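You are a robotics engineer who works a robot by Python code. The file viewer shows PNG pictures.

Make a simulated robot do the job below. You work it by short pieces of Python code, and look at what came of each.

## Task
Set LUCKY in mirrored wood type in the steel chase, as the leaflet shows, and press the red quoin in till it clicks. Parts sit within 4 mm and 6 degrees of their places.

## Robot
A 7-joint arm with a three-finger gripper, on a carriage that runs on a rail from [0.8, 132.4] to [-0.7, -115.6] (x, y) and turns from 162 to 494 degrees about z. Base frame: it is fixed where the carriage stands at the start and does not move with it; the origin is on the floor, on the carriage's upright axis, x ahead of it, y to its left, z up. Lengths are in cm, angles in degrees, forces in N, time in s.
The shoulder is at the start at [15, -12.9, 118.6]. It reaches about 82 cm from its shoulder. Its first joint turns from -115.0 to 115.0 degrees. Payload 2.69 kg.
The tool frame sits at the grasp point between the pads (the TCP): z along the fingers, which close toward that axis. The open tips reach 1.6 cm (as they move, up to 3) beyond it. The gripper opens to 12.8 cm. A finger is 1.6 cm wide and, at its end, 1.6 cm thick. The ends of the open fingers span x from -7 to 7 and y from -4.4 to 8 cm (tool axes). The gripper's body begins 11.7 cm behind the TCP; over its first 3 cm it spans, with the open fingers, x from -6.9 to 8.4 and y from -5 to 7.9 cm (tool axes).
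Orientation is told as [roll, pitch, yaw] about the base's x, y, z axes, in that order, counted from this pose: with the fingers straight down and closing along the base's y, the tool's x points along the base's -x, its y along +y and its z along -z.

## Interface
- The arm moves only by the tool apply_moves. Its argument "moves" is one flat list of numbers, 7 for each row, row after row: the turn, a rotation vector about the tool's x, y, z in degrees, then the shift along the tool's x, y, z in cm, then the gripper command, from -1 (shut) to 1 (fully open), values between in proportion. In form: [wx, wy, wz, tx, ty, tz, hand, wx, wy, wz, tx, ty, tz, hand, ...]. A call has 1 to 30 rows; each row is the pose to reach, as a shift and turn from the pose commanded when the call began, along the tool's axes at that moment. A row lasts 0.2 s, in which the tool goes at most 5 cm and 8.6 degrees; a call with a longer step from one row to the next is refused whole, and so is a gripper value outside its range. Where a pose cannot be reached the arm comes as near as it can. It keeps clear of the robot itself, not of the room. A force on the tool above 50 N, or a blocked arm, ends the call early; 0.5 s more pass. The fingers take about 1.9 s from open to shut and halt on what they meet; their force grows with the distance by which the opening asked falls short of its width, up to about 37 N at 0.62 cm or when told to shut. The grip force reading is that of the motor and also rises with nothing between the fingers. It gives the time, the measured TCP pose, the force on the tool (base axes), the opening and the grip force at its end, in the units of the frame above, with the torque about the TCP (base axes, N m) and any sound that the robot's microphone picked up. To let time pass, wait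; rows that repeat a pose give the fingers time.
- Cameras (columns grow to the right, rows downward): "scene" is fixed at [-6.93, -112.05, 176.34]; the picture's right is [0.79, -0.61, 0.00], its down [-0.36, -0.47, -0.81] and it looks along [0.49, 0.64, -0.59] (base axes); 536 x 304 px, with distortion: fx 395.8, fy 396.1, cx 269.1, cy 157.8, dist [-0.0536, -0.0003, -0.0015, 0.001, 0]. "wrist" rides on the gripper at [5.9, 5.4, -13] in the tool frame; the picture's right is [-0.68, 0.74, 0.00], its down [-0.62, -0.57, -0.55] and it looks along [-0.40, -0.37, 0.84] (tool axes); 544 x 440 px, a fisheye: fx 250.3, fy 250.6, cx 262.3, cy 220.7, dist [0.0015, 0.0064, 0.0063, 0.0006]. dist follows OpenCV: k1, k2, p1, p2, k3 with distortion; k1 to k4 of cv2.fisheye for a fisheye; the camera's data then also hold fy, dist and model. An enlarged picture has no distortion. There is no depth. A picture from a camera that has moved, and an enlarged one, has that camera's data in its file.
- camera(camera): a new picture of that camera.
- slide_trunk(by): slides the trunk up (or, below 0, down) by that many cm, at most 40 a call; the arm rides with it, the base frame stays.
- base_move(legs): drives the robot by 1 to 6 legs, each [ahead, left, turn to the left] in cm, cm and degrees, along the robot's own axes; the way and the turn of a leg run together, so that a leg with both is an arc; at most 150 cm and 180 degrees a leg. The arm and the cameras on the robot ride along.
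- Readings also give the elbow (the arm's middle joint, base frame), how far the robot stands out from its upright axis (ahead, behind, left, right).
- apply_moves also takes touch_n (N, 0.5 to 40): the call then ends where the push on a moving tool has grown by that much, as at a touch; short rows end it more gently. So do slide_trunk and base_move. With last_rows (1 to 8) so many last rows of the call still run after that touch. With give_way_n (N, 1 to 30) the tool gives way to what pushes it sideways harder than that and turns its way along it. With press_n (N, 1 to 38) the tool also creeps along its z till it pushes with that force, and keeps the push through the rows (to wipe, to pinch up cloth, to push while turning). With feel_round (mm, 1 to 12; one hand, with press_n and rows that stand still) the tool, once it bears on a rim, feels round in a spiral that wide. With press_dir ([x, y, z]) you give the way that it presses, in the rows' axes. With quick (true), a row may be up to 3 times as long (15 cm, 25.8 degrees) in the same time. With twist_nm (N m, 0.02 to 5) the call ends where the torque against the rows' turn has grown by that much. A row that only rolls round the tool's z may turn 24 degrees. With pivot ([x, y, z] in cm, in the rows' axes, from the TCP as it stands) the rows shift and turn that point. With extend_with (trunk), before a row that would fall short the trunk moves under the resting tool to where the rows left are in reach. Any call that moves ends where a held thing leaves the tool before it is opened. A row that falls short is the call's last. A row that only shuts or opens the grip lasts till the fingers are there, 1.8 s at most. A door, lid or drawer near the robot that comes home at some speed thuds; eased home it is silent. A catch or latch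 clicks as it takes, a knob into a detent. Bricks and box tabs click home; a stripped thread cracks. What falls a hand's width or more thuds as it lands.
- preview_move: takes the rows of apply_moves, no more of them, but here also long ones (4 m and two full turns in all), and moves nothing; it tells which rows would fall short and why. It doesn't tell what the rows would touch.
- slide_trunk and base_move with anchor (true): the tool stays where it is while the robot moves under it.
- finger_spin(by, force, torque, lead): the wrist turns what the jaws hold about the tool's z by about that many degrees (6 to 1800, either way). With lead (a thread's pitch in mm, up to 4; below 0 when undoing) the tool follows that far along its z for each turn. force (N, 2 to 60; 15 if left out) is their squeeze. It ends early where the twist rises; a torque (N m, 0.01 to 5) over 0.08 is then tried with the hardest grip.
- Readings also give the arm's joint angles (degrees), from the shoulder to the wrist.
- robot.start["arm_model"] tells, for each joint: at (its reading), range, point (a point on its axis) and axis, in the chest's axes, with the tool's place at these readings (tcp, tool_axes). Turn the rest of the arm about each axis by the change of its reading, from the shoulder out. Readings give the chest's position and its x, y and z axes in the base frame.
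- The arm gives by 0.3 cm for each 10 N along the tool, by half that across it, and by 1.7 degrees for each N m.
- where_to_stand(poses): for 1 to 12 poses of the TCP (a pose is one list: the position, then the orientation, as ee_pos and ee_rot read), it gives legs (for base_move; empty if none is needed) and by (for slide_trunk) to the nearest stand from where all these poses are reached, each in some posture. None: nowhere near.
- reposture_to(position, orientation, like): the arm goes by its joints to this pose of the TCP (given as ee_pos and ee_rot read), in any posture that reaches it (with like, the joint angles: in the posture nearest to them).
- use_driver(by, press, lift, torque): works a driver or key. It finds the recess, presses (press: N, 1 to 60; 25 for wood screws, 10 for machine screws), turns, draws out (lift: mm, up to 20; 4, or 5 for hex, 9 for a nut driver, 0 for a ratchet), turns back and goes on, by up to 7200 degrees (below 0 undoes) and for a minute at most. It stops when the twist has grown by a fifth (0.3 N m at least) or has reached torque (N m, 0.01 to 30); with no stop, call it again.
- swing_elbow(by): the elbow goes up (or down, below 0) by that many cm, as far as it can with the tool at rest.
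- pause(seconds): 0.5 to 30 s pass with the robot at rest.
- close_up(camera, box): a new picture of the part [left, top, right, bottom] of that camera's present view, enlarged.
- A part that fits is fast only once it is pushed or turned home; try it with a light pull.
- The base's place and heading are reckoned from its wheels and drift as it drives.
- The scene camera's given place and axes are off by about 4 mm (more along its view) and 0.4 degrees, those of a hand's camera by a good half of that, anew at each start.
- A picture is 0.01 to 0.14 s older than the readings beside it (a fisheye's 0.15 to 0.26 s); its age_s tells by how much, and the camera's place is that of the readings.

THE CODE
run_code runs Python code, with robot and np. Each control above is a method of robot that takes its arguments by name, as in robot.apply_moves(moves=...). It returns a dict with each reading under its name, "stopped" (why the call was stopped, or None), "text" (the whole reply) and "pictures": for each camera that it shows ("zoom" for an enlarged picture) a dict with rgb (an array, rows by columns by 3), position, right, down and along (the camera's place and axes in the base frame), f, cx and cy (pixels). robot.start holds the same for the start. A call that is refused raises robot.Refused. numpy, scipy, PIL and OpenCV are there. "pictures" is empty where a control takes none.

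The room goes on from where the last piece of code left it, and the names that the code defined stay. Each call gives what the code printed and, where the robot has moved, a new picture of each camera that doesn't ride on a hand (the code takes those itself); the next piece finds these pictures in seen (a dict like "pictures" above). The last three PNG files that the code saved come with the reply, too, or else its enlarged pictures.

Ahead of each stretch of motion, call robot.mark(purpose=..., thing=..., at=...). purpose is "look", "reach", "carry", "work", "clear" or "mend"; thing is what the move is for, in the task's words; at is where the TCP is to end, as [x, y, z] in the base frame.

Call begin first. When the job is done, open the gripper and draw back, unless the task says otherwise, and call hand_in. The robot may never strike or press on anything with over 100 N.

Request:
begin()

```text
The code runs in /workdir/runs/start0.
time_s: 0.0
ee_pos: [27.07, -40.38, 113.91]
ee_rot: [0.1, 0.0, -0.1]
ft_force: [0.2, 0.7, 0.2]
moment: [-0.01, -0.02, 0.0]
opening: 12.79
gripper_force: 0.0
joint angles: [55.2, 11.1, 8.0, 107.0, -21.6, 76.6, -87.8]
elbow: [17.91, -19.59, 148.56]
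trunk travel left (down, up): [-82.3, 16.7]
robot x, y, heading: [0.1, 0.13, -0.2]
stands out: [35.1, 21.9, 153.5, 136.7]
chest position: [-0.04, -0.05, 120.6]
chest axes: [[1.0, 0.0, 0.0], [0.0, 1.0, 0.0], [0.0, 0.0, 1.0]]
at 0 s; pictures: scene
```

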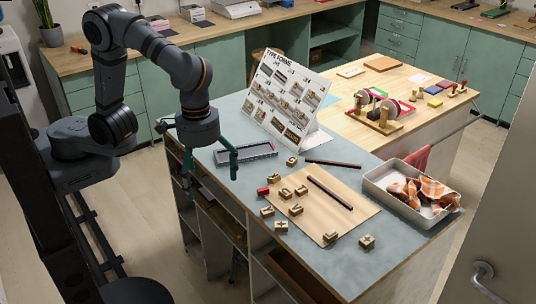

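```python
from PIL import Image
import json
print({k:(v if k not in('pictures',) else list(v)) for k,v in robot.start.items()})
def save(p,n,s=1):
    im=Image.fromarray(np.asarray(p['rgb']).astype('uint8'))
    if s!=1: im=im.resize((int(im.width*s),int(im.height*s)),Image.LANCZOS)
    im.save(n)
r=robot.close_up(camera='scene',box=[235,40,345,160]); z1=r['pictures']['zoom']; save(z1,'z1.png')
print({k:v for k,v in z1.items() if k!='rgb'}, z1['rgb'].shape)
r=robot.close_up(camera='scene',box=[200,125,400,265]); z2=r['pictures']['zoom']; save(z2,'z2.png')
r=robot.camera(camera='wrist'); w0=r['pictures']['wrist']; save(w0,'w0.png',2)
print({k:v for k,v in w0.items() if k!='rgb'})
```

```text
{'stopped': None, 'text': 'time_s: 0.0\nee_pos: [27.07, -40.38, 113.91]\nee_rot: [0.1, 0.0, -0.1]\nft_force: [0.2, 0.7, 0.2]\nmoment: [-0.01, -0.02, 0.0]\nopening: 12.79\ngripper_force: 0.0\njoint angles: [55.2, 11.1, 8.0, 107.0, -21.6, 76.6, -87.8]\nelbow: [17.91, -19.59, 148.56]\ntrunk travel left (down, up): [-82.3, 16.7]\nrobot x, y, heading: [0.1, 0.13, -0.2]\nstands out: [35.1, 21.9, 153.5, 136.7]\nchest position: [-0.04, -0.05, 120.6]\nchest axes: [[1.0, 0.0, 0.0], [0.0, 1.0, 0.0], [0.0, 0.0, 1.0]]', 'time_s': 0.0, 'ee_pos': [27.07, -40.38, 113.91], 'ee_rot': [0.1, 0.0, -0.1], 'ft_force': [0.2, 0.7, 0.2], 'moment': [-0.01, -0.02, 0.0], 'opening': 12.79, 'gripper_force': 0.0, 'joint angles': [55.2, 11.1, 8.0, 107.0, -21.6, 76.6, -87.8], 'elbow': [17.91, -19.59, 148.56], 'trunk travel left (down, up)': [-82.3, 16.7], 'robot x, y, heading': [0.1, 0.13, -0.2], 'stands out': [35.1, 21.9, 153.5, 136.7], 'chest position': [-0.04, -0.05, 120.6], 'chest axes': [[1.0, 0.0, 0.0], [0.0, 1.0, 0.0], [0.0, 0.0, 1.0]], 'pictures': ['scene', 'wrist'], 'arm_model': {'at': [55.17, 11.08, 8.03, 107.02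, -21.58, 76.65, -87.81], 'range': [[-112.0, 112.0], [-135.0, 135.0], [-18.0, 155.0], [2.0, 147.0], [-164.0, 164.0], [-164.0, 164.0], [-172.0, 172.0]], 'point': [[6.0, 0.0, -10.0], [14.97, -12.89, -2.0], [14.97, -12.89, 0.0], [17.98, -19.74, 27.95], [21.3, -27.29, 27.97], [27.09, -40.43, 21.26], [27.09, -40.43, 14.26]], 'axis': [[0.0, 0.0, -1.0], [0.0, 0.0, -1.0], [0.9153, 0.4028, 0.0], [0.9153, 0.4028, 0.0], [0.3649, -0.8292, -0.4234], [0.8653, 0.033, -0.5002], [-0.0001, 0.0, -1.0]], 'slides': [False, False, False, False, False, False, False], 'tcp': [27.09, -40.43, -6.74], 'tool_axes': [[-1.0, 0.0, 0.0001], [0.0, 1.0, 0.0], [-0.0001, 0.0, -1.0]]}}
{'position': array([  -6.93, -112.05,  176.34]), 'right': array([ 0.7928, -0.6095,  0.    ]), 'down': array([-0.3576, -0.4652, -0.8097]), 'along': array([ 0.4935,  0.642 , -0.5868]), 'f': 1006.2, 'cx': 214.5, 'cy': 300.6, 'age_s': 0.116} (306, 536, 3)
{'position': array([ 20.99, -34.93, 126.85]), 'right': array([6.763e-01, 7.366e-01, 4.000e-04]), 'down': array([ 0.6163, -0.5661,  0.5474]), 'along': array([ 0.4035, -0.37  , -0.8368]), 'f': 250.3, 'cx': 262.3, 'cy': 220.7, 'fy': 250.6, 'dist': array([0.0015, 0.0064, 0.0063, 0.0006]), 'model': 'fisheye', 'age_s': 0.227}
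at 0 s; pictures: z1.png, z2.png, w0.png
```

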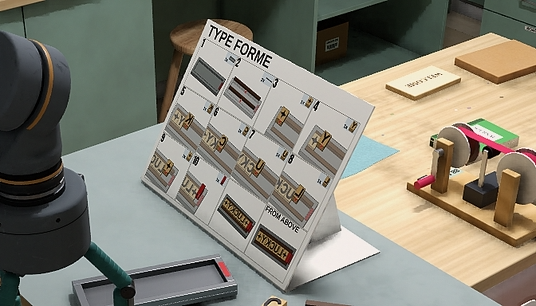

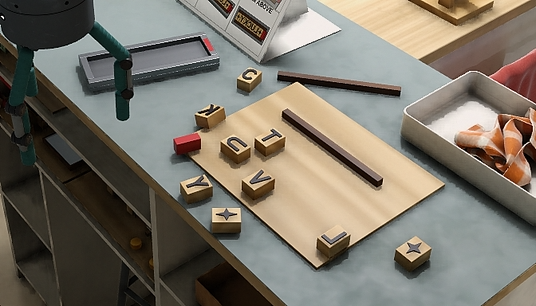

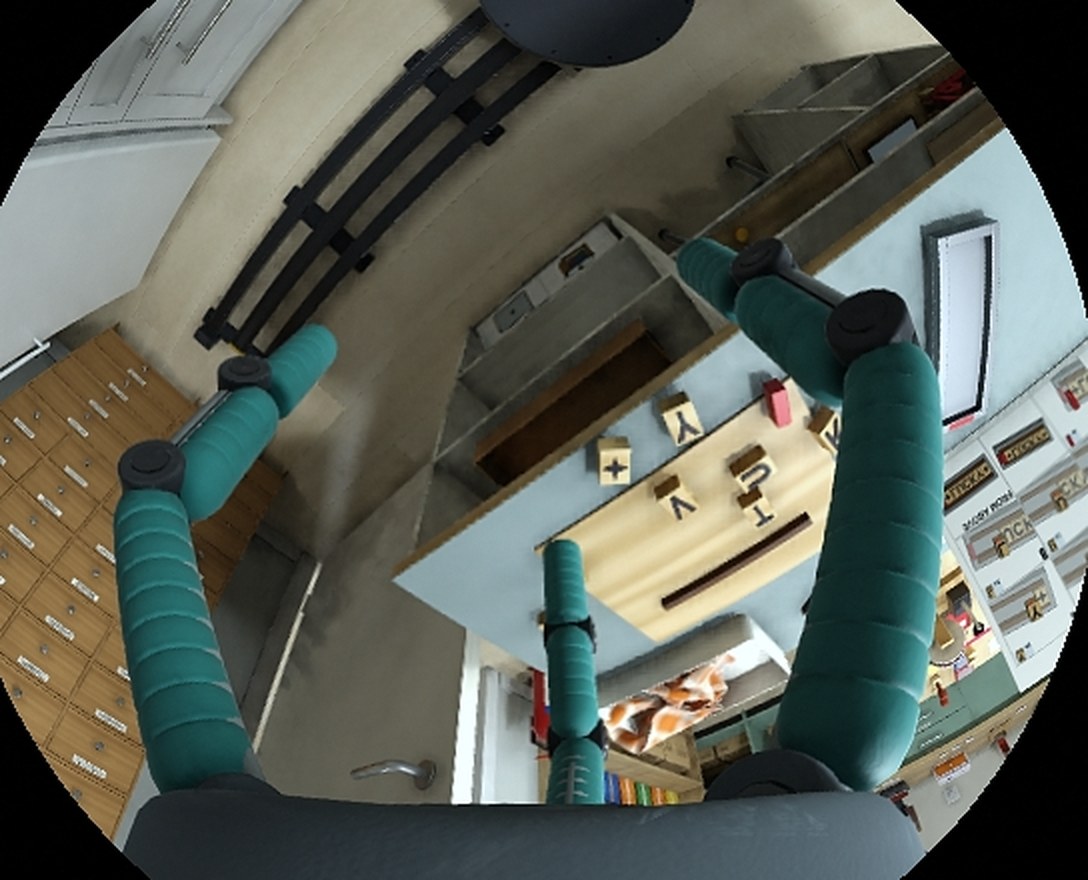

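```python
import cv2
def mosaic(cam,box,scale=6):
    # returns list of zooms covering box
    l,t,r_,b=box; out=[]
    W,H=536/scale,304/scale
    xs=np.arange(l,r_,W*0.9); ys=np.arange(t,b,H*0.9)
    for y in ys:
        for x in xs:
            out.append(robot.close_up(camera=cam,box=[float(x),float(y),float(min(x+W,536)),float(min(y+H,304))])['pictures']['zoom'])
    return out
def proj(p,P):
    P=np.asarray(P,float); d=P-p['position']
    x=d@p['right']; y=d@p['down']; z=d@p['along']
    f=p['f']; fy=p.get('fy',f)
    if p.get('model')=='fisheye':
        rr=np.hypot(x,y); th=np.arctan2(rr,z); k=p['dist']
        td=th*(1+k[0]*th**2+k[1]*th**4+k[2]*th**6+k[3]*th**8)
        s=td/np.maximum(rr,1e-9)
        return np.stack([p['cx']+f*x*s,p['cy']+fy*y*s],-1)
    zz=np.where(z>1e-6,z,1e-6)
    a=x/zz;b=y/zz
    if p.get('dist') is not None:
        k1,k2,p1,p2,k3=p['dist']; r2=a*a+b*b; c=1+k1*r2+k2*r2**2+k3*r2**3
        a,b=a*c+2*p1*a*b+p2*(r2+2*a*a), b*c+p1*(r2+2*b*b)+2*p2*a*b
    return np.stack([p['cx']+f*a,p['cy']+fy*b],-1)
def ray(p,uv):
    u,v=uv; f=p['f']; fy=p.get('fy',f)
    a=(u-p['cx'])/f; b=(v-p['cy'])/fy
    if p.get('model')=='fisheye':
        td=np.hypot(a,b); th=td;k=p['dist']
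        for i in range(20): th=td/(1+k[0]*th**2+k[1]*th**4+k[2]*th**6+k[3]*th**8)
        d=np.array([a/td*np.sin(th),b/td*np.sin(th),np.cos(th)])
    else:
        if p.get('dist') is not None:
            a,b=cv2.undistortPoints(np.array([[[a,b]]],float),np.eye(3),np.array(p['dist'],float))[0,0]
        d=np.array([a,b,1.])
    d=d[0]*np.array(p['right'])+d[1]*np.array(p['down'])+d[2]*np.array(p['along'])
    return d/np.linalg.norm(d)
def hit(p,uv,z):
    d=ray(p,uv); o=np.array(p['position']); return o+d*(z-o[2])/d[2]
def tri(obs):
    A=np.zeros((3,3));b=np.zeros(3)
    for p,uv in obs:
        d=ray(p,uv);M=np.eye(3)-np.outer(d,d);A+=M;b+=M@p['position']
    X=np.linalg.solve(A,b)
    return X,[float(np.linalg.norm(np.cross(X-p['position'],ray(p,uv)))) for p,uv in obs]
def render(pics,P):
    out=np.zeros(P.shape[:2]+(3,),np.uint8)
    for p in pics:
        uv=proj(p,P).astype(np.float32); h,w=p['rgb'].shape[:2]
        m=(uv[...,0]>=1)&(uv[...,0]<w-2)&(uv[...,1]>=1)&(uv[...,1]<h-2)
        im=cv2.remap(np.ascontiguousarray(p['rgb']).astype(np.uint8),uv[...,0],uv[...,1],cv2.INTER_CUBIC)
        out[m]=im[m]
    return out
S0=robot.start['pictures']['scene']
leaf=mosaic('scene',[238,42,340,158])
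print(len(leaf),leaf[0]['f'],leaf[0]['rgb'].shape)
# rectify via homography in z1 pixel space
src=np.float32([[209,19],[376,106],[281,292],[141,181]])
W,H=1300,1000
Hm=cv2.getPerspectiveTransform(np.float32([[0,0],[W,0],[W,H],[0,H]]),src)
g=np.stack(np.meshgrid(np.arange(W),np.arange(H)),-1).astype(np.float32)
uv=cv2.perspectiveTransform(g.reshape(1,-1,2),Hm).reshape(H,W,2)
D=((uv[...,0]-z1['cx'])/z1['f'])[...,None]*z1['right']+((uv[...,1]-z1['cy'])/z1['f'])[...,None]*z1['down']+z1['along']
Image.fromarray(render(leaf,z1['position']+100*D)).save('leaf.png')
```

```text
6 2365.0 (306, 536, 3)
at 0 s; pictures: leaf.png
```

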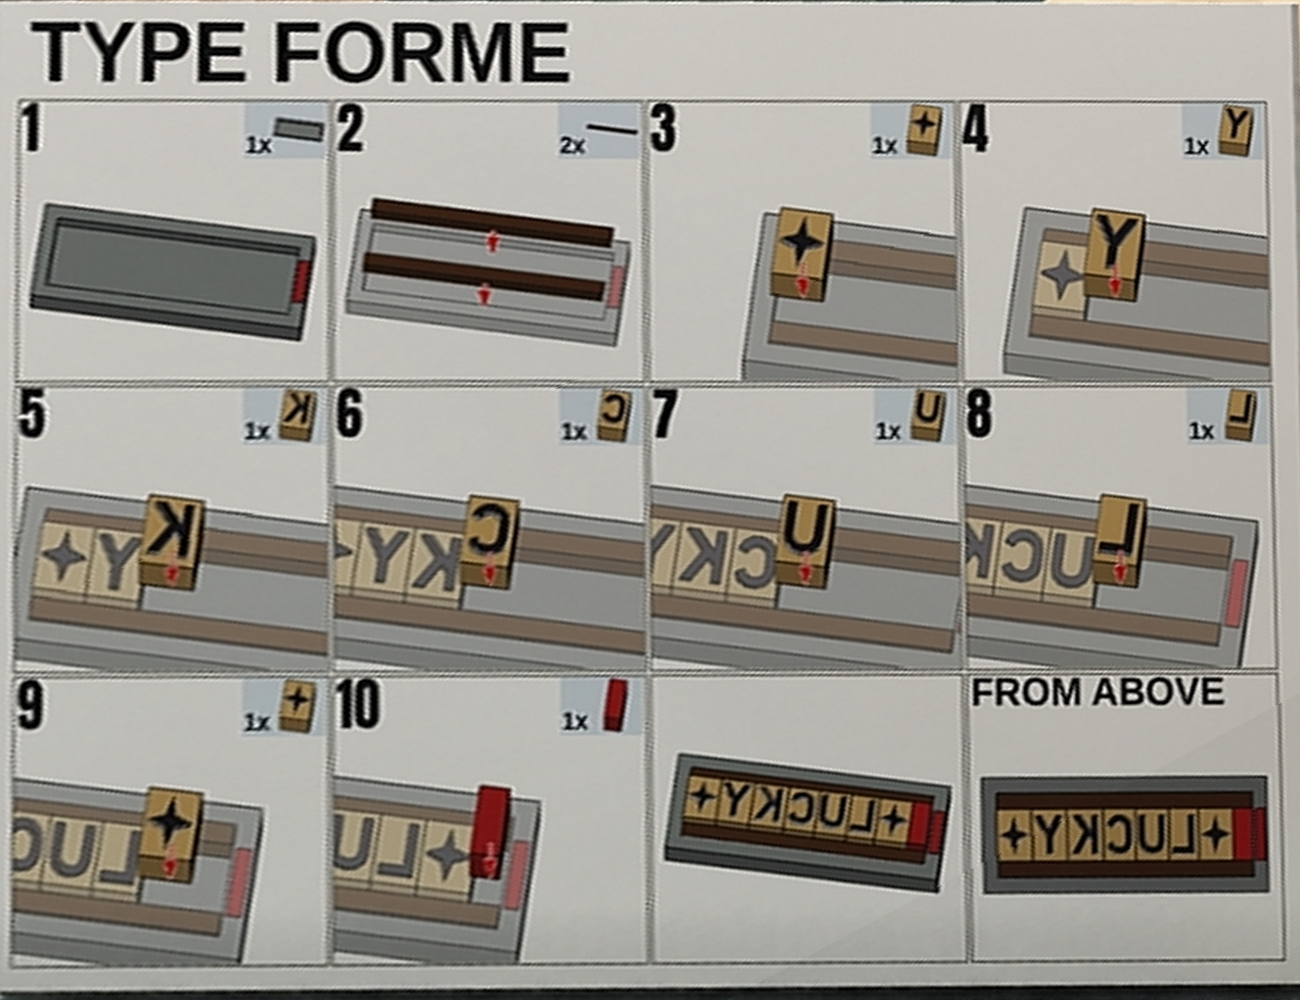

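```python
def zoom(cam,box): return robot.close_up(camera=cam,box=[float(b) for b in box])['pictures']['zoom']
zc=zoom('scene',[205,128,294,179]); save(zc,'zc.png',2)
za=zoom('scene',[245,168,334,219]); save(za,'za.png',2)
wz=zoom('wrist',[290,175,430,290]); save(wz,'wz.png',2)
print({k:v for k,v in wz.items() if k!='rgb'})
```

```text
{'position': array([ 20.99, -34.93, 126.85]), 'right': array([6.763e-01, 7.366e-01, 4.000e-04]), 'down': array([ 0.6163, -0.5661,  0.5474]), 'along': array([ 0.4035, -0.37  , -0.8368]), 'f': 773.7, 'cx': -86.3, 'cy': 226.0, 'age_s': 0.227}
at 0 s; pictures: zc.png, za.png, wz.png
```

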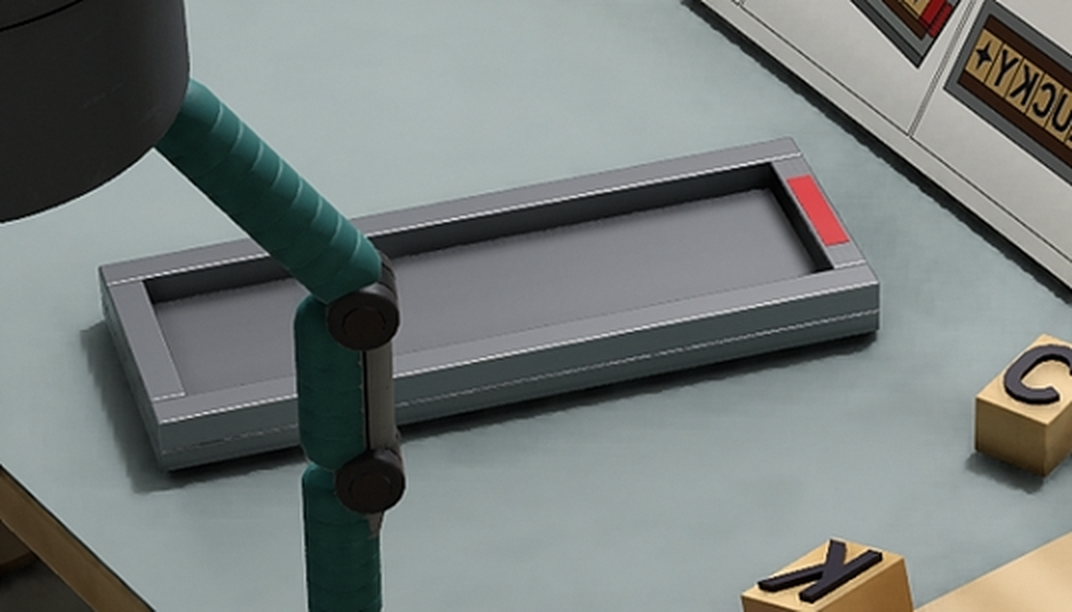

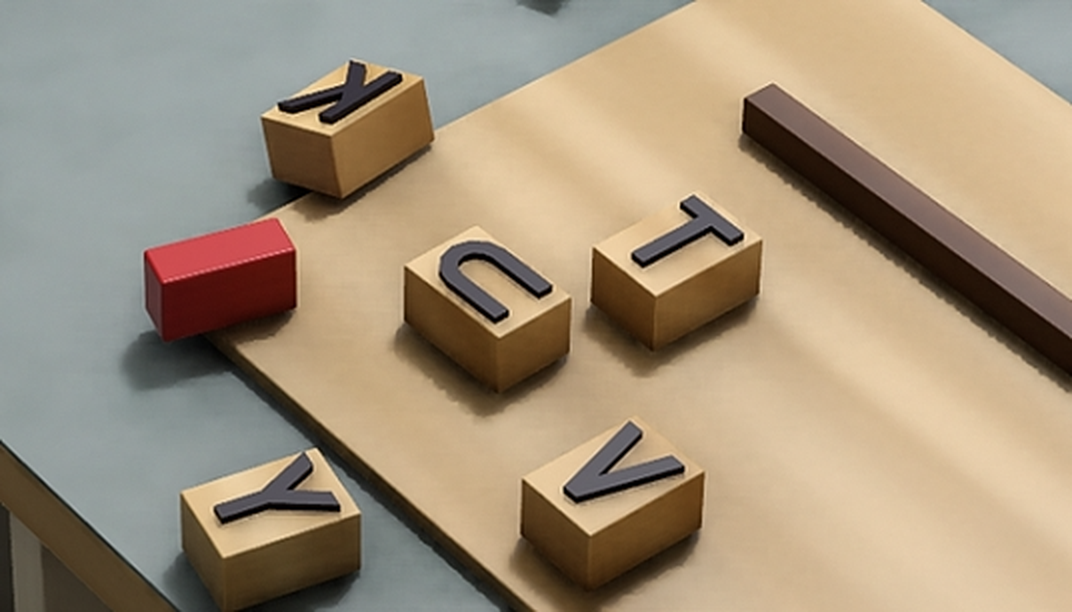

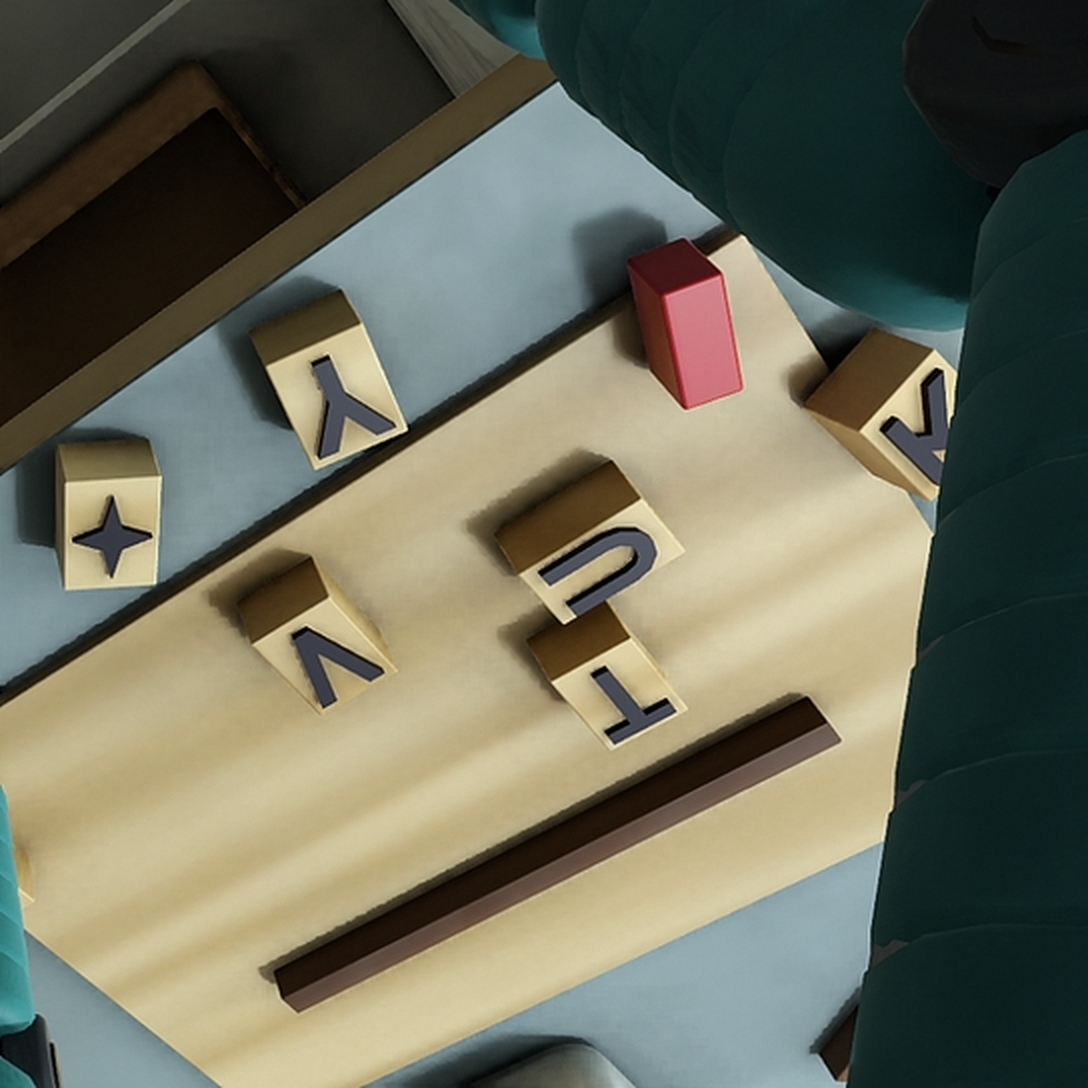

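```python
np.set_printoptions(precision=2,suppress=True,linewidth=150)
def h2(u,v): return ((u+.5)/2-.5,(v+.5)/2-.5)
pairs={'Y1':((181,494),(357,322)),'Y2':((223,557),(270,364)),'Y3':((361,512),(316,469)),'Y4':((317,449),(408,429)),
'U1':((404,264),(642,497)),'U2':((497,337),(516,573)),'U3':((572,294),(564,624)),'U4':((477,226),(685,550)),
'T1':((592,249),(631,635)),'T2':((656,294),(554,686)),'T3':((762,237),(611,750)),'T4':((696,192),(688,708)),
'V1':((521,476),(329,596)),'V2':((591,535),(254,643)),'V3':((705,474),(321,713)),'V4':((634,417),(397,670)),
'Q1':((144,251),(723,275)),'Q2':((161,280),(662,295)),'Q3':((297,247),(686,408)),'Q4':((279,217),(744,389)),
'S1':((743,98),(829,722)),'S2':((772,84),(841,741)),'K1':((261,117),(934,349)),'K2':((331,138),(859,432))}
X={}
for k,(a,b) in pairs.items():
    X[k],e=tri([(za,h2(*a)),(wz,h2(*b))]); print(k,X[k],np.round(e,2))
for n in 'YUTVQ':
    print(n,[round(float(np.linalg.norm(X[n+str(i+1)]-X[n+str((i+1)%4+1)])),2) for i in range(4)])
top=mosaic('scene',[205,125,400,262])
wz2=zoom('wrist',[425,95,535,225]); save(wz2,'wz2.png',2)
print({k:v for k,v in wz2.items() if k!='rgb'})
```

```text
Y1 [ 46.   -37.88  89.89] [0.51 0.51]
Y2 [ 45.51 -40.38  89.83] [0.49 0.49]
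Y3 [ 49.34 -41.34  89.89] [0.5 0.5]
Y4 [ 49.98 -38.66  89.81] [0.48 0.48]
U1 [ 56.1  -34.8   90.43] [0.46 0.46]
U2 [ 56.06 -38.84  90.56] [0.5 0.5]
U3 [ 58.84 -38.73  90.53] [0.5 0.5]
U4 [ 58.79 -34.74  90.37] [0.46 0.46]
T1 [ 60.72 -37.44  90.36] [0.45 0.45]
T2 [ 60.7  -40.16  90.63] [0.42 0.42]
T3 [ 64.63 -40.14  90.54] [0.48 0.48]
T4 [ 64.56 -37.49  90.51] [0.44 0.44]
V1 [ 53.03 -43.44  90.58] [0.51 0.51]
V2 [ 53.12 -46.17  90.49] [0.51 0.51]
V3 [ 57.03 -46.23  90.44] [0.5 0.5]
V4 [ 56.97 -43.48  90.52] [0.47 0.47]
Q1 [ 50.72 -29.96  90.53] [0.39 0.39]
Q2 [ 50.18 -31.42  90.67] [0.47 0.47]
Q3 [ 54.09 -32.5   90.51] [0.5 0.5]
Q4 [ 54.62 -31.04  90.4 ] [0.45 0.45]
S1 [ 69.19 -34.42  89.7 ] [0.43 0.43]
S2 [ 70.29 -34.47  89.71] [0.44 0.44]
K1 [ 57.46 -26.53  89.77] [0.4 0.4]
K2 [ 57.89 -29.29  90.57] [0.38 0.38]
Y [2.54, 3.94, 2.76, 4.06]
U [4.05, 2.79, 4.0, 2.69]
T [2.74, 3.93, 2.66, 3.84]
V [2.73, 3.91, 2.76, 3.94]
Q [1.56, 4.06, 1.56, 4.04]
{'position': array([ 20.99, -34.93, 126.85]), 'right': array([0.68, 0.74, 0.  ]), 'down': array([ 0.62, -0.57,  0.55]), 'along': array([ 0.4 , -0.37, -0.84]), 'f': 250.3, 'cx': 7.0, 'cy': 536.6, 'age_s': 0.227}
at 0 s; pictures: wz2.png
```

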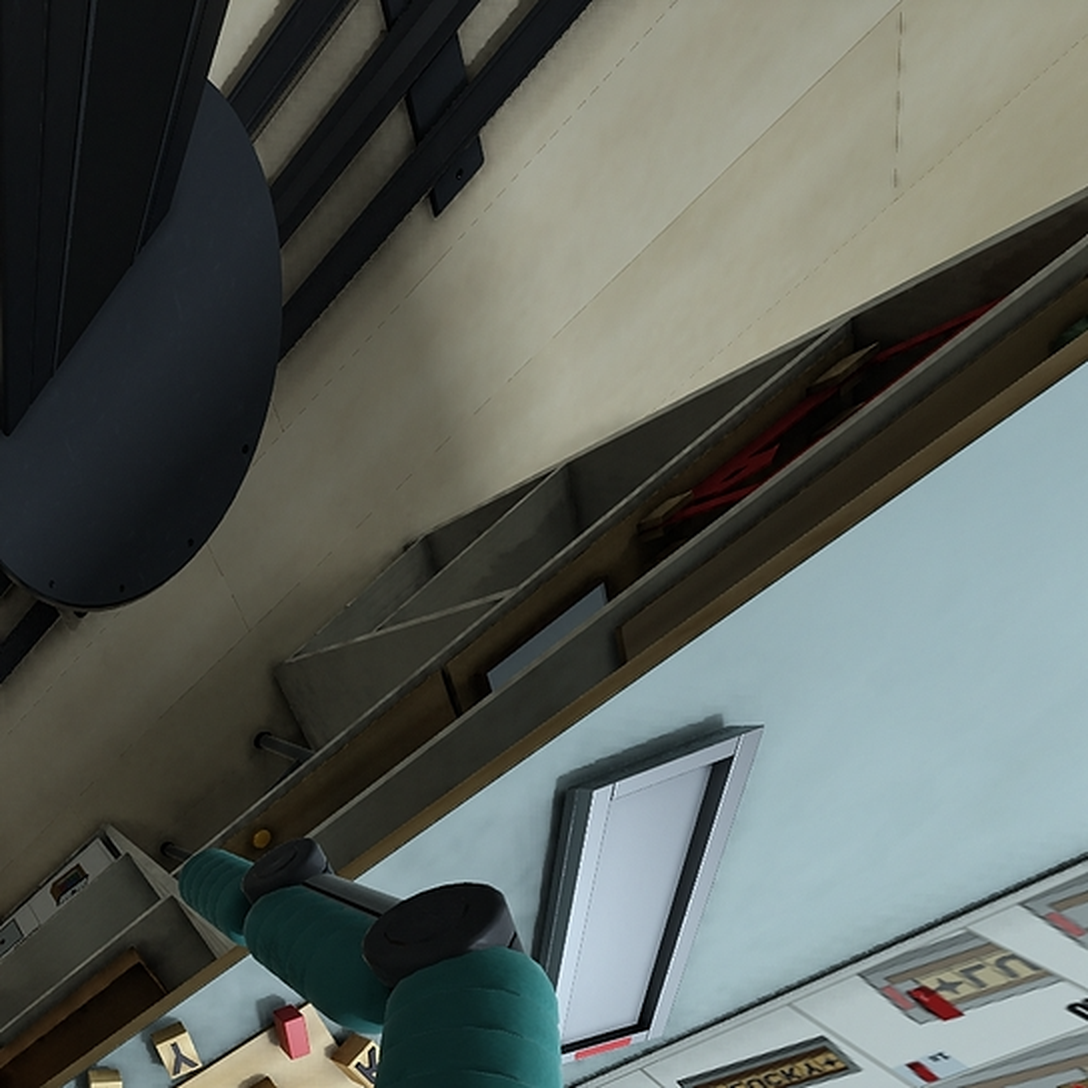

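```python
from PIL import ImageDraw
def topview(pics,z,x0,x1,y0,y1,s,name,grid=5):
    # picture right = -y, up = +x
    W=int((y1-y0)*s);H=int((x1-x0)*s)
    u,v=np.meshgrid(np.arange(W),np.arange(H))
    P=np.stack([x1-v/s,y1-u/s,np.full(u.shape,z)],-1)
    im=Image.fromarray(render(pics,P)); d=ImageDraw.Draw(im,'RGBA')
    for x in np.arange(np.ceil(x0/grid)*grid,x1,grid):
        d.line([(0,(x1-x)*s),(W,(x1-x)*s)],fill=(255,255,0,70)); d.text((2,(x1-x)*s),'%g'%x,fill=(255,0,0,255))
    for y in np.arange(np.ceil(y0/grid)*grid,y1,grid):
        d.line([((y1-y)*s,0),((y1-y)*s,H)],fill=(255,255,0,70)); d.text(((y1-y)*s,2),'%g'%y,fill=(255,0,0,255))
    im.save(name)
topview([S0]+top,89.9,35,100,-80,10,15,'top.png')
zl=zoom('scene',[305,215,394,266]); save(zl,'zl.png',2)
zs=zoom('scene',[280,140,369,191]); save(zs,'zs.png',2)
```

```text
at 0 s; pictures: top.png, zl.png, zs.png
```

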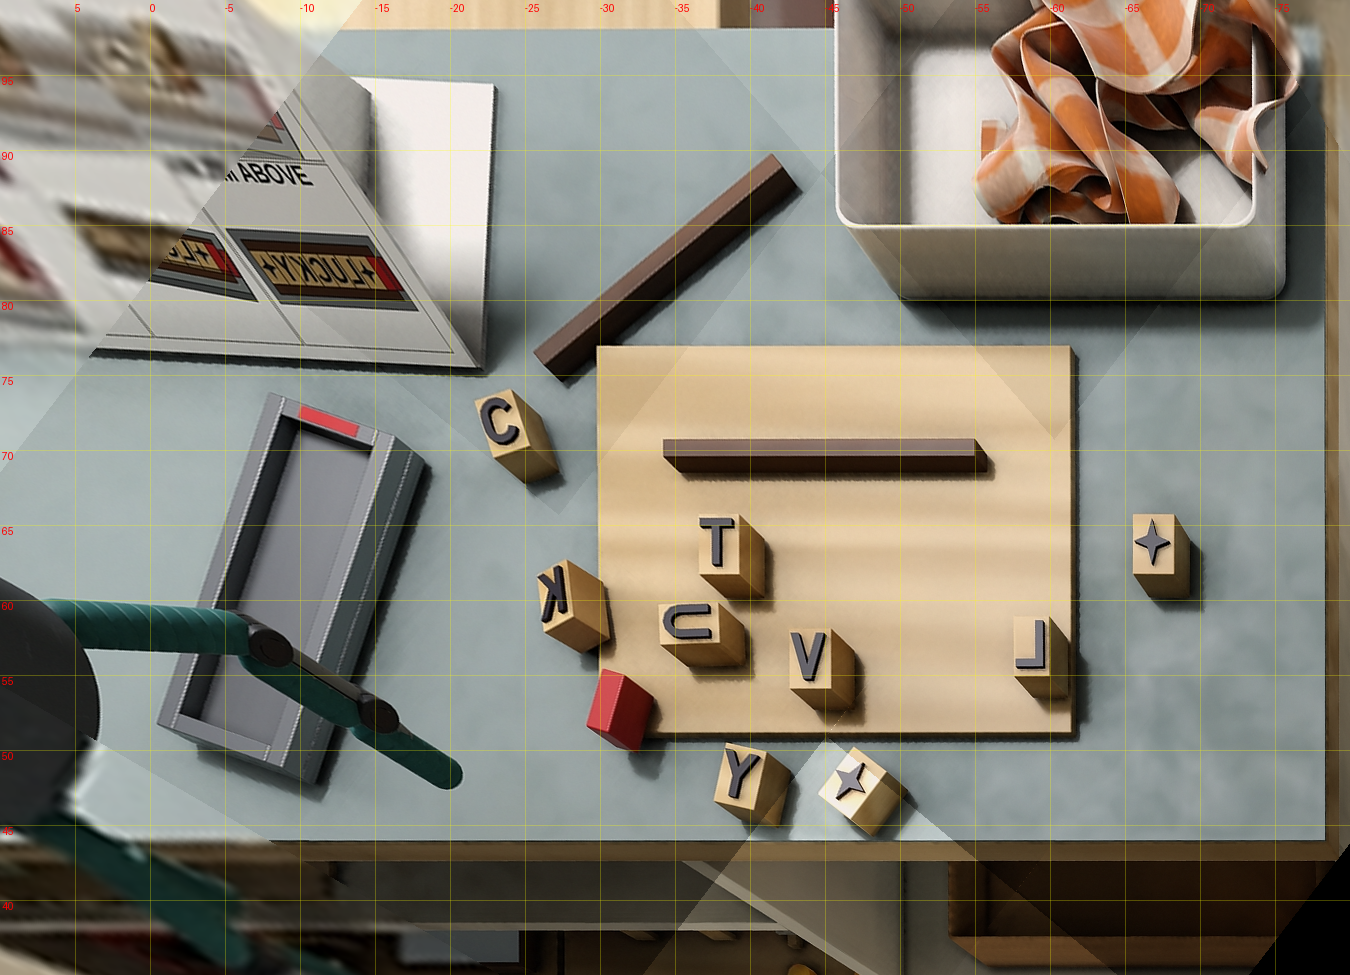

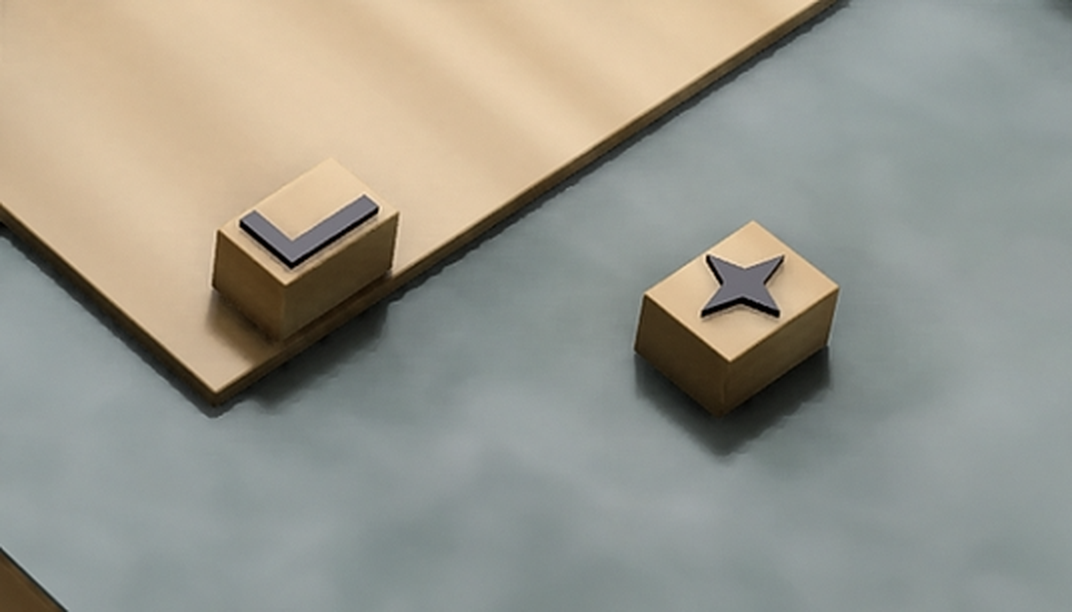

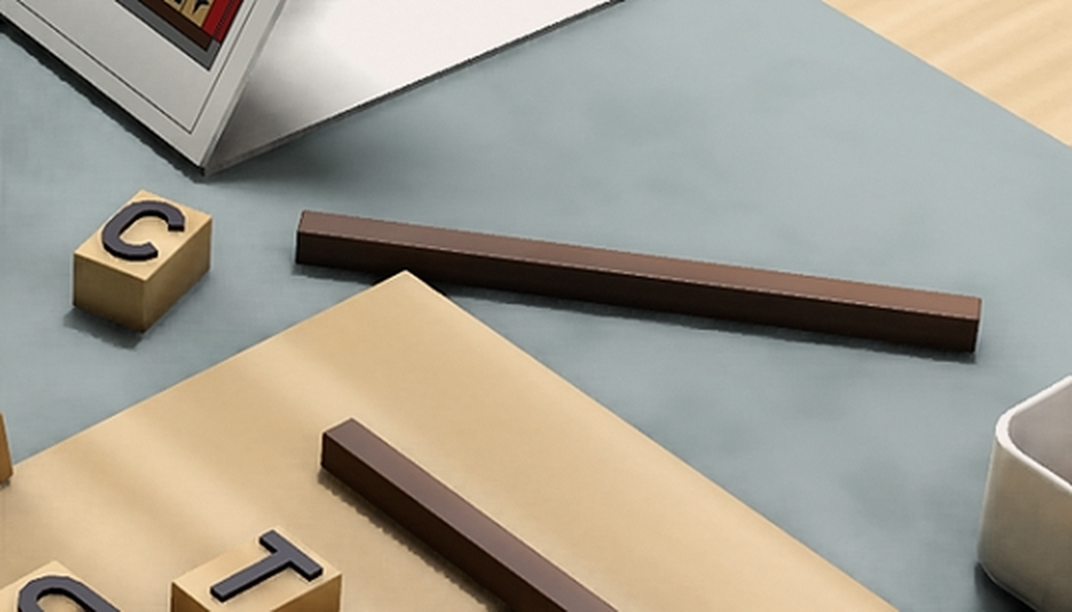

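```python
zf=zoom('scene',[165,138,254,189]); save(zf,'zf.png',2)
wf1=zoom('wrist',[95,145,185,235]); save(wf1,'wf1.png',2)
wf2=zoom('wrist',[240,255,330,345]); save(wf2,'wf2.png',2)
```

```text
at 0 s; pictures: zf.png, wf1.png, wf2.png
```

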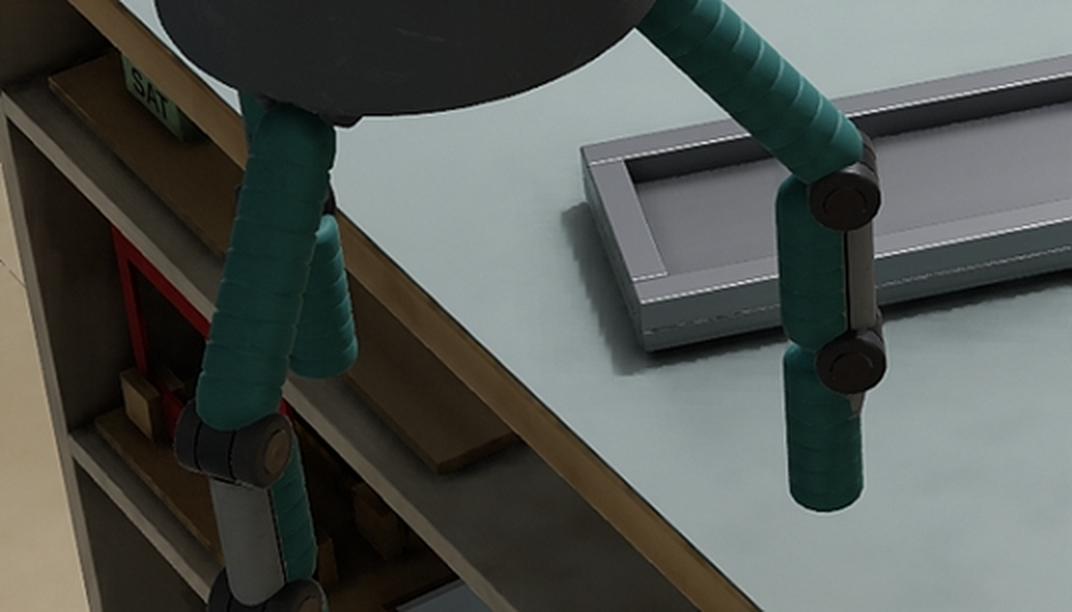

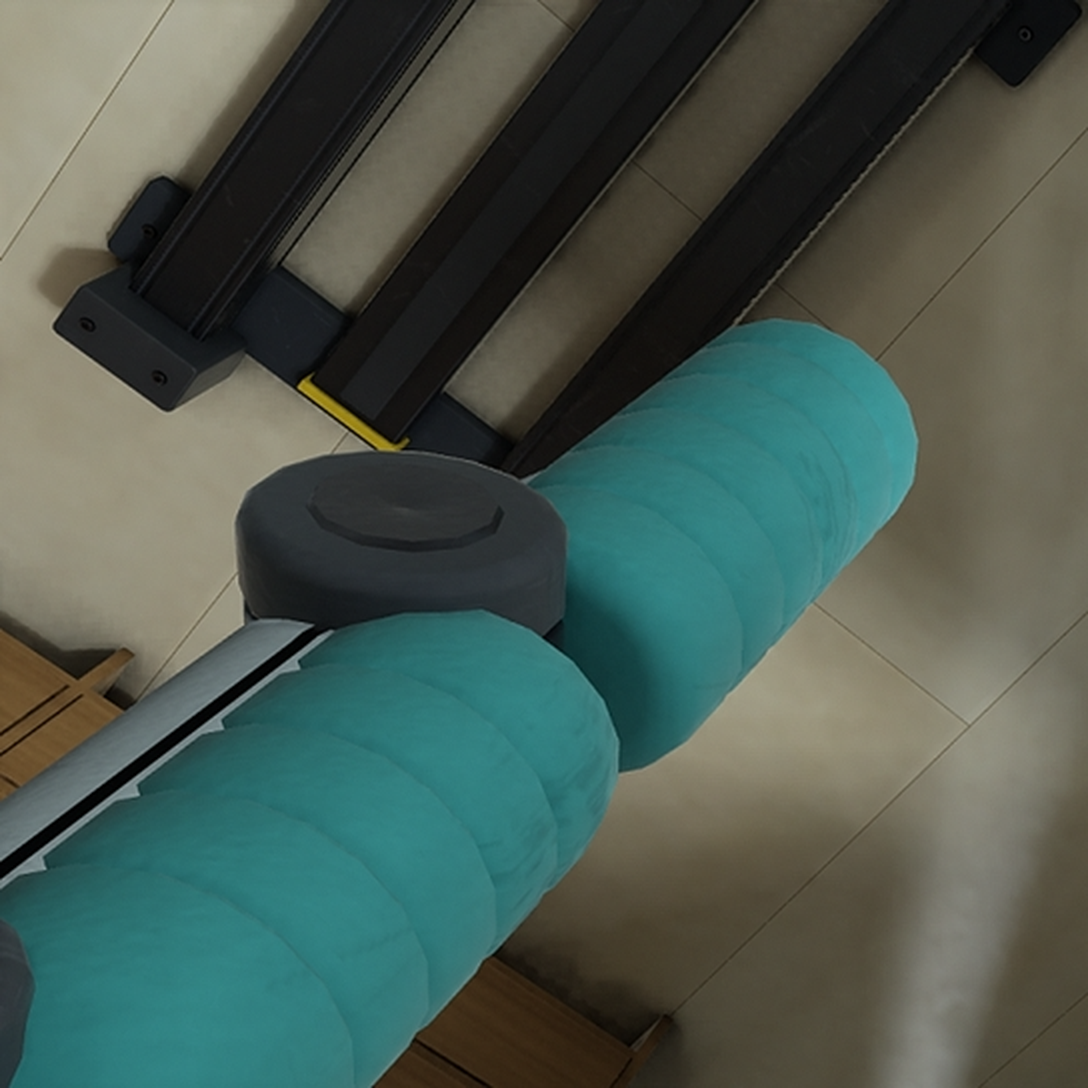

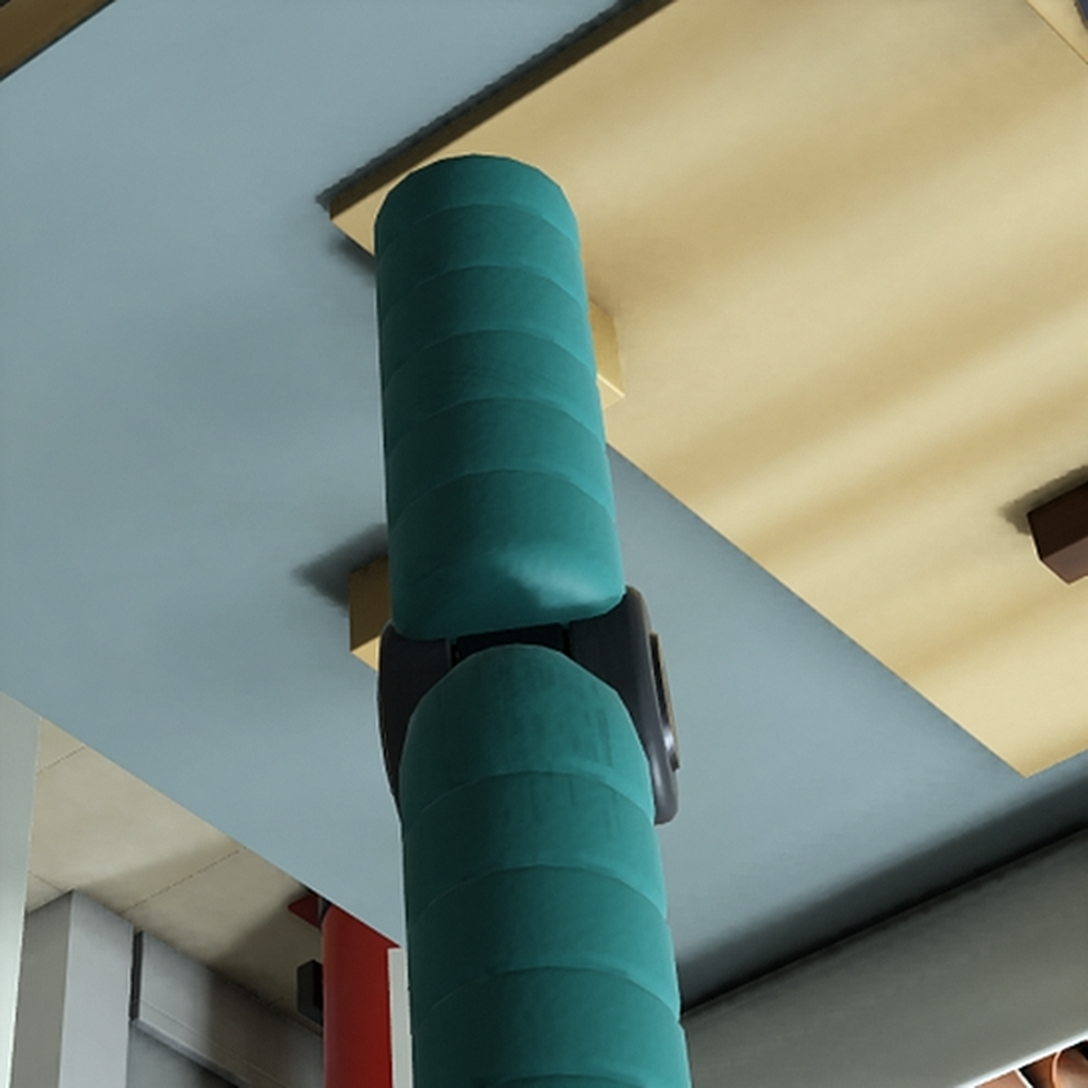

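```python
def hgt(p,top_uv,bot_uv,z):
    T=hit(p,h2(*top_uv),z)
    hs=np.linspace(0,4,401); e=[np.linalg.norm(proj(p,T-[0,0,h])-h2(*bot_uv)) for h in hs]
    return hs[np.argmin(e)],min(e)
zt=89.6
pts=dict(A=(99,267),B=(793,137),C=(880,282),D=(159,423),a=(143,281),b=(770,162),c=(834,268),d=(186,396))
Pc={k:hit(zc,h2(*v),zt) for k,v in pts.items()}
for k in Pc: print(k,Pc[k])
for a,b in ['AB','DC','DA','CB','ab','dc','da','cb']:
    d=Pc[b]-Pc[a]; print(a,b,round(np.linalg.norm(d),2),round(np.degrees(np.arctan2(d[1],d[0])),2))
print('wall',hgt(zc,(770,162),(769,188),zt),hgt(zc,(880,282),(879,311),zt),hgt(zc,(880,282),(879,329),zt),hgt(zc,(159,423),(162,453),zt),hgt(zc,(159,423),(164,471),zt))
print('block',hgt(za,(497,337),(498,392),90.5),hgt(za,(591,535),(590,592),90.5),hgt(zl,(730,361),(721,417),89.9))
print('quoin',hgt(za,(161,280),(165,340),90.5),hgt(za,(297,247),(298,305),90.5))
print('strip',hgt(zs,(297,232),(296,264),89.1),hgt(zs,(979,320),(975,352),89.1),hgt(za,(743,98),(742,132),89.7))
for uv in [(302,210),(297,232),(979,320),(982,298)]: print(hit(zs,h2(*uv),89.1))
# leaflet corners
print('leaf bottom',hit(z1,(281,292),87.6),hit(z1,(141,181),87.6))
```

```text
A [51.96 -0.09 89.6 ]
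B [74.22 -7.64 89.6 ]
C [ 71.26 -15.98  89.6 ]
D [49.09 -8.41 89.6 ]
a [52.67 -1.62 89.6 ]
b [72.69 -8.36 89.6 ]
c [ 70.58 -14.47  89.6 ]
d [50.48 -7.73 89.6 ]
A B 23.5 -18.74
D C 23.43 -18.84
D A 8.81 70.95
C B 8.85 70.5
a b 21.13 -18.62
d c 21.21 -18.55
d a 6.49 70.29
c b 6.46 70.94
wall (np.float64(1.03), np.float64(0.3801409798381693)) (np.float64(1.1300000000000001), np.float64(0.14481510258381775)) (np.float64(1.84), np.float64(0.025509389810462652)) (np.float64(1.1500000000000001), np.float64(0.1968233401499584)) (np.float64(1.85), np.float64(0.34035153162186865))
block (np.float64(2.0100000000000002), np.float64(1.5452943915023325)) (np.float64(2.05), np.float64(1.0649821365765013)) (np.float64(1.99), np.float64(1.5381709167018147))
quoin (np.float64(2.21), np.float64(1.4727827711603614)) (np.float64(2.14), np.float64(0.6402630839757066))
strip (np.float64(1.24), np.float64(0.6703201143621437)) (np.float64(1.22), np.float64(0.8676501123704605)) (np.float64(1.28), np.float64(0.836547490592046))
[ 77.29 -24.71  89.1 ]
[ 76.38 -25.49  89.1 ]
[ 89.8  -41.52  89.1 ]
[ 90.72 -40.82  89.1 ]
leaf bottom [ 77.08 -19.36  87.6 ] [79.56 22.14 87.6 ]
at 0 s; pictures: none, as the robot has not moved
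```

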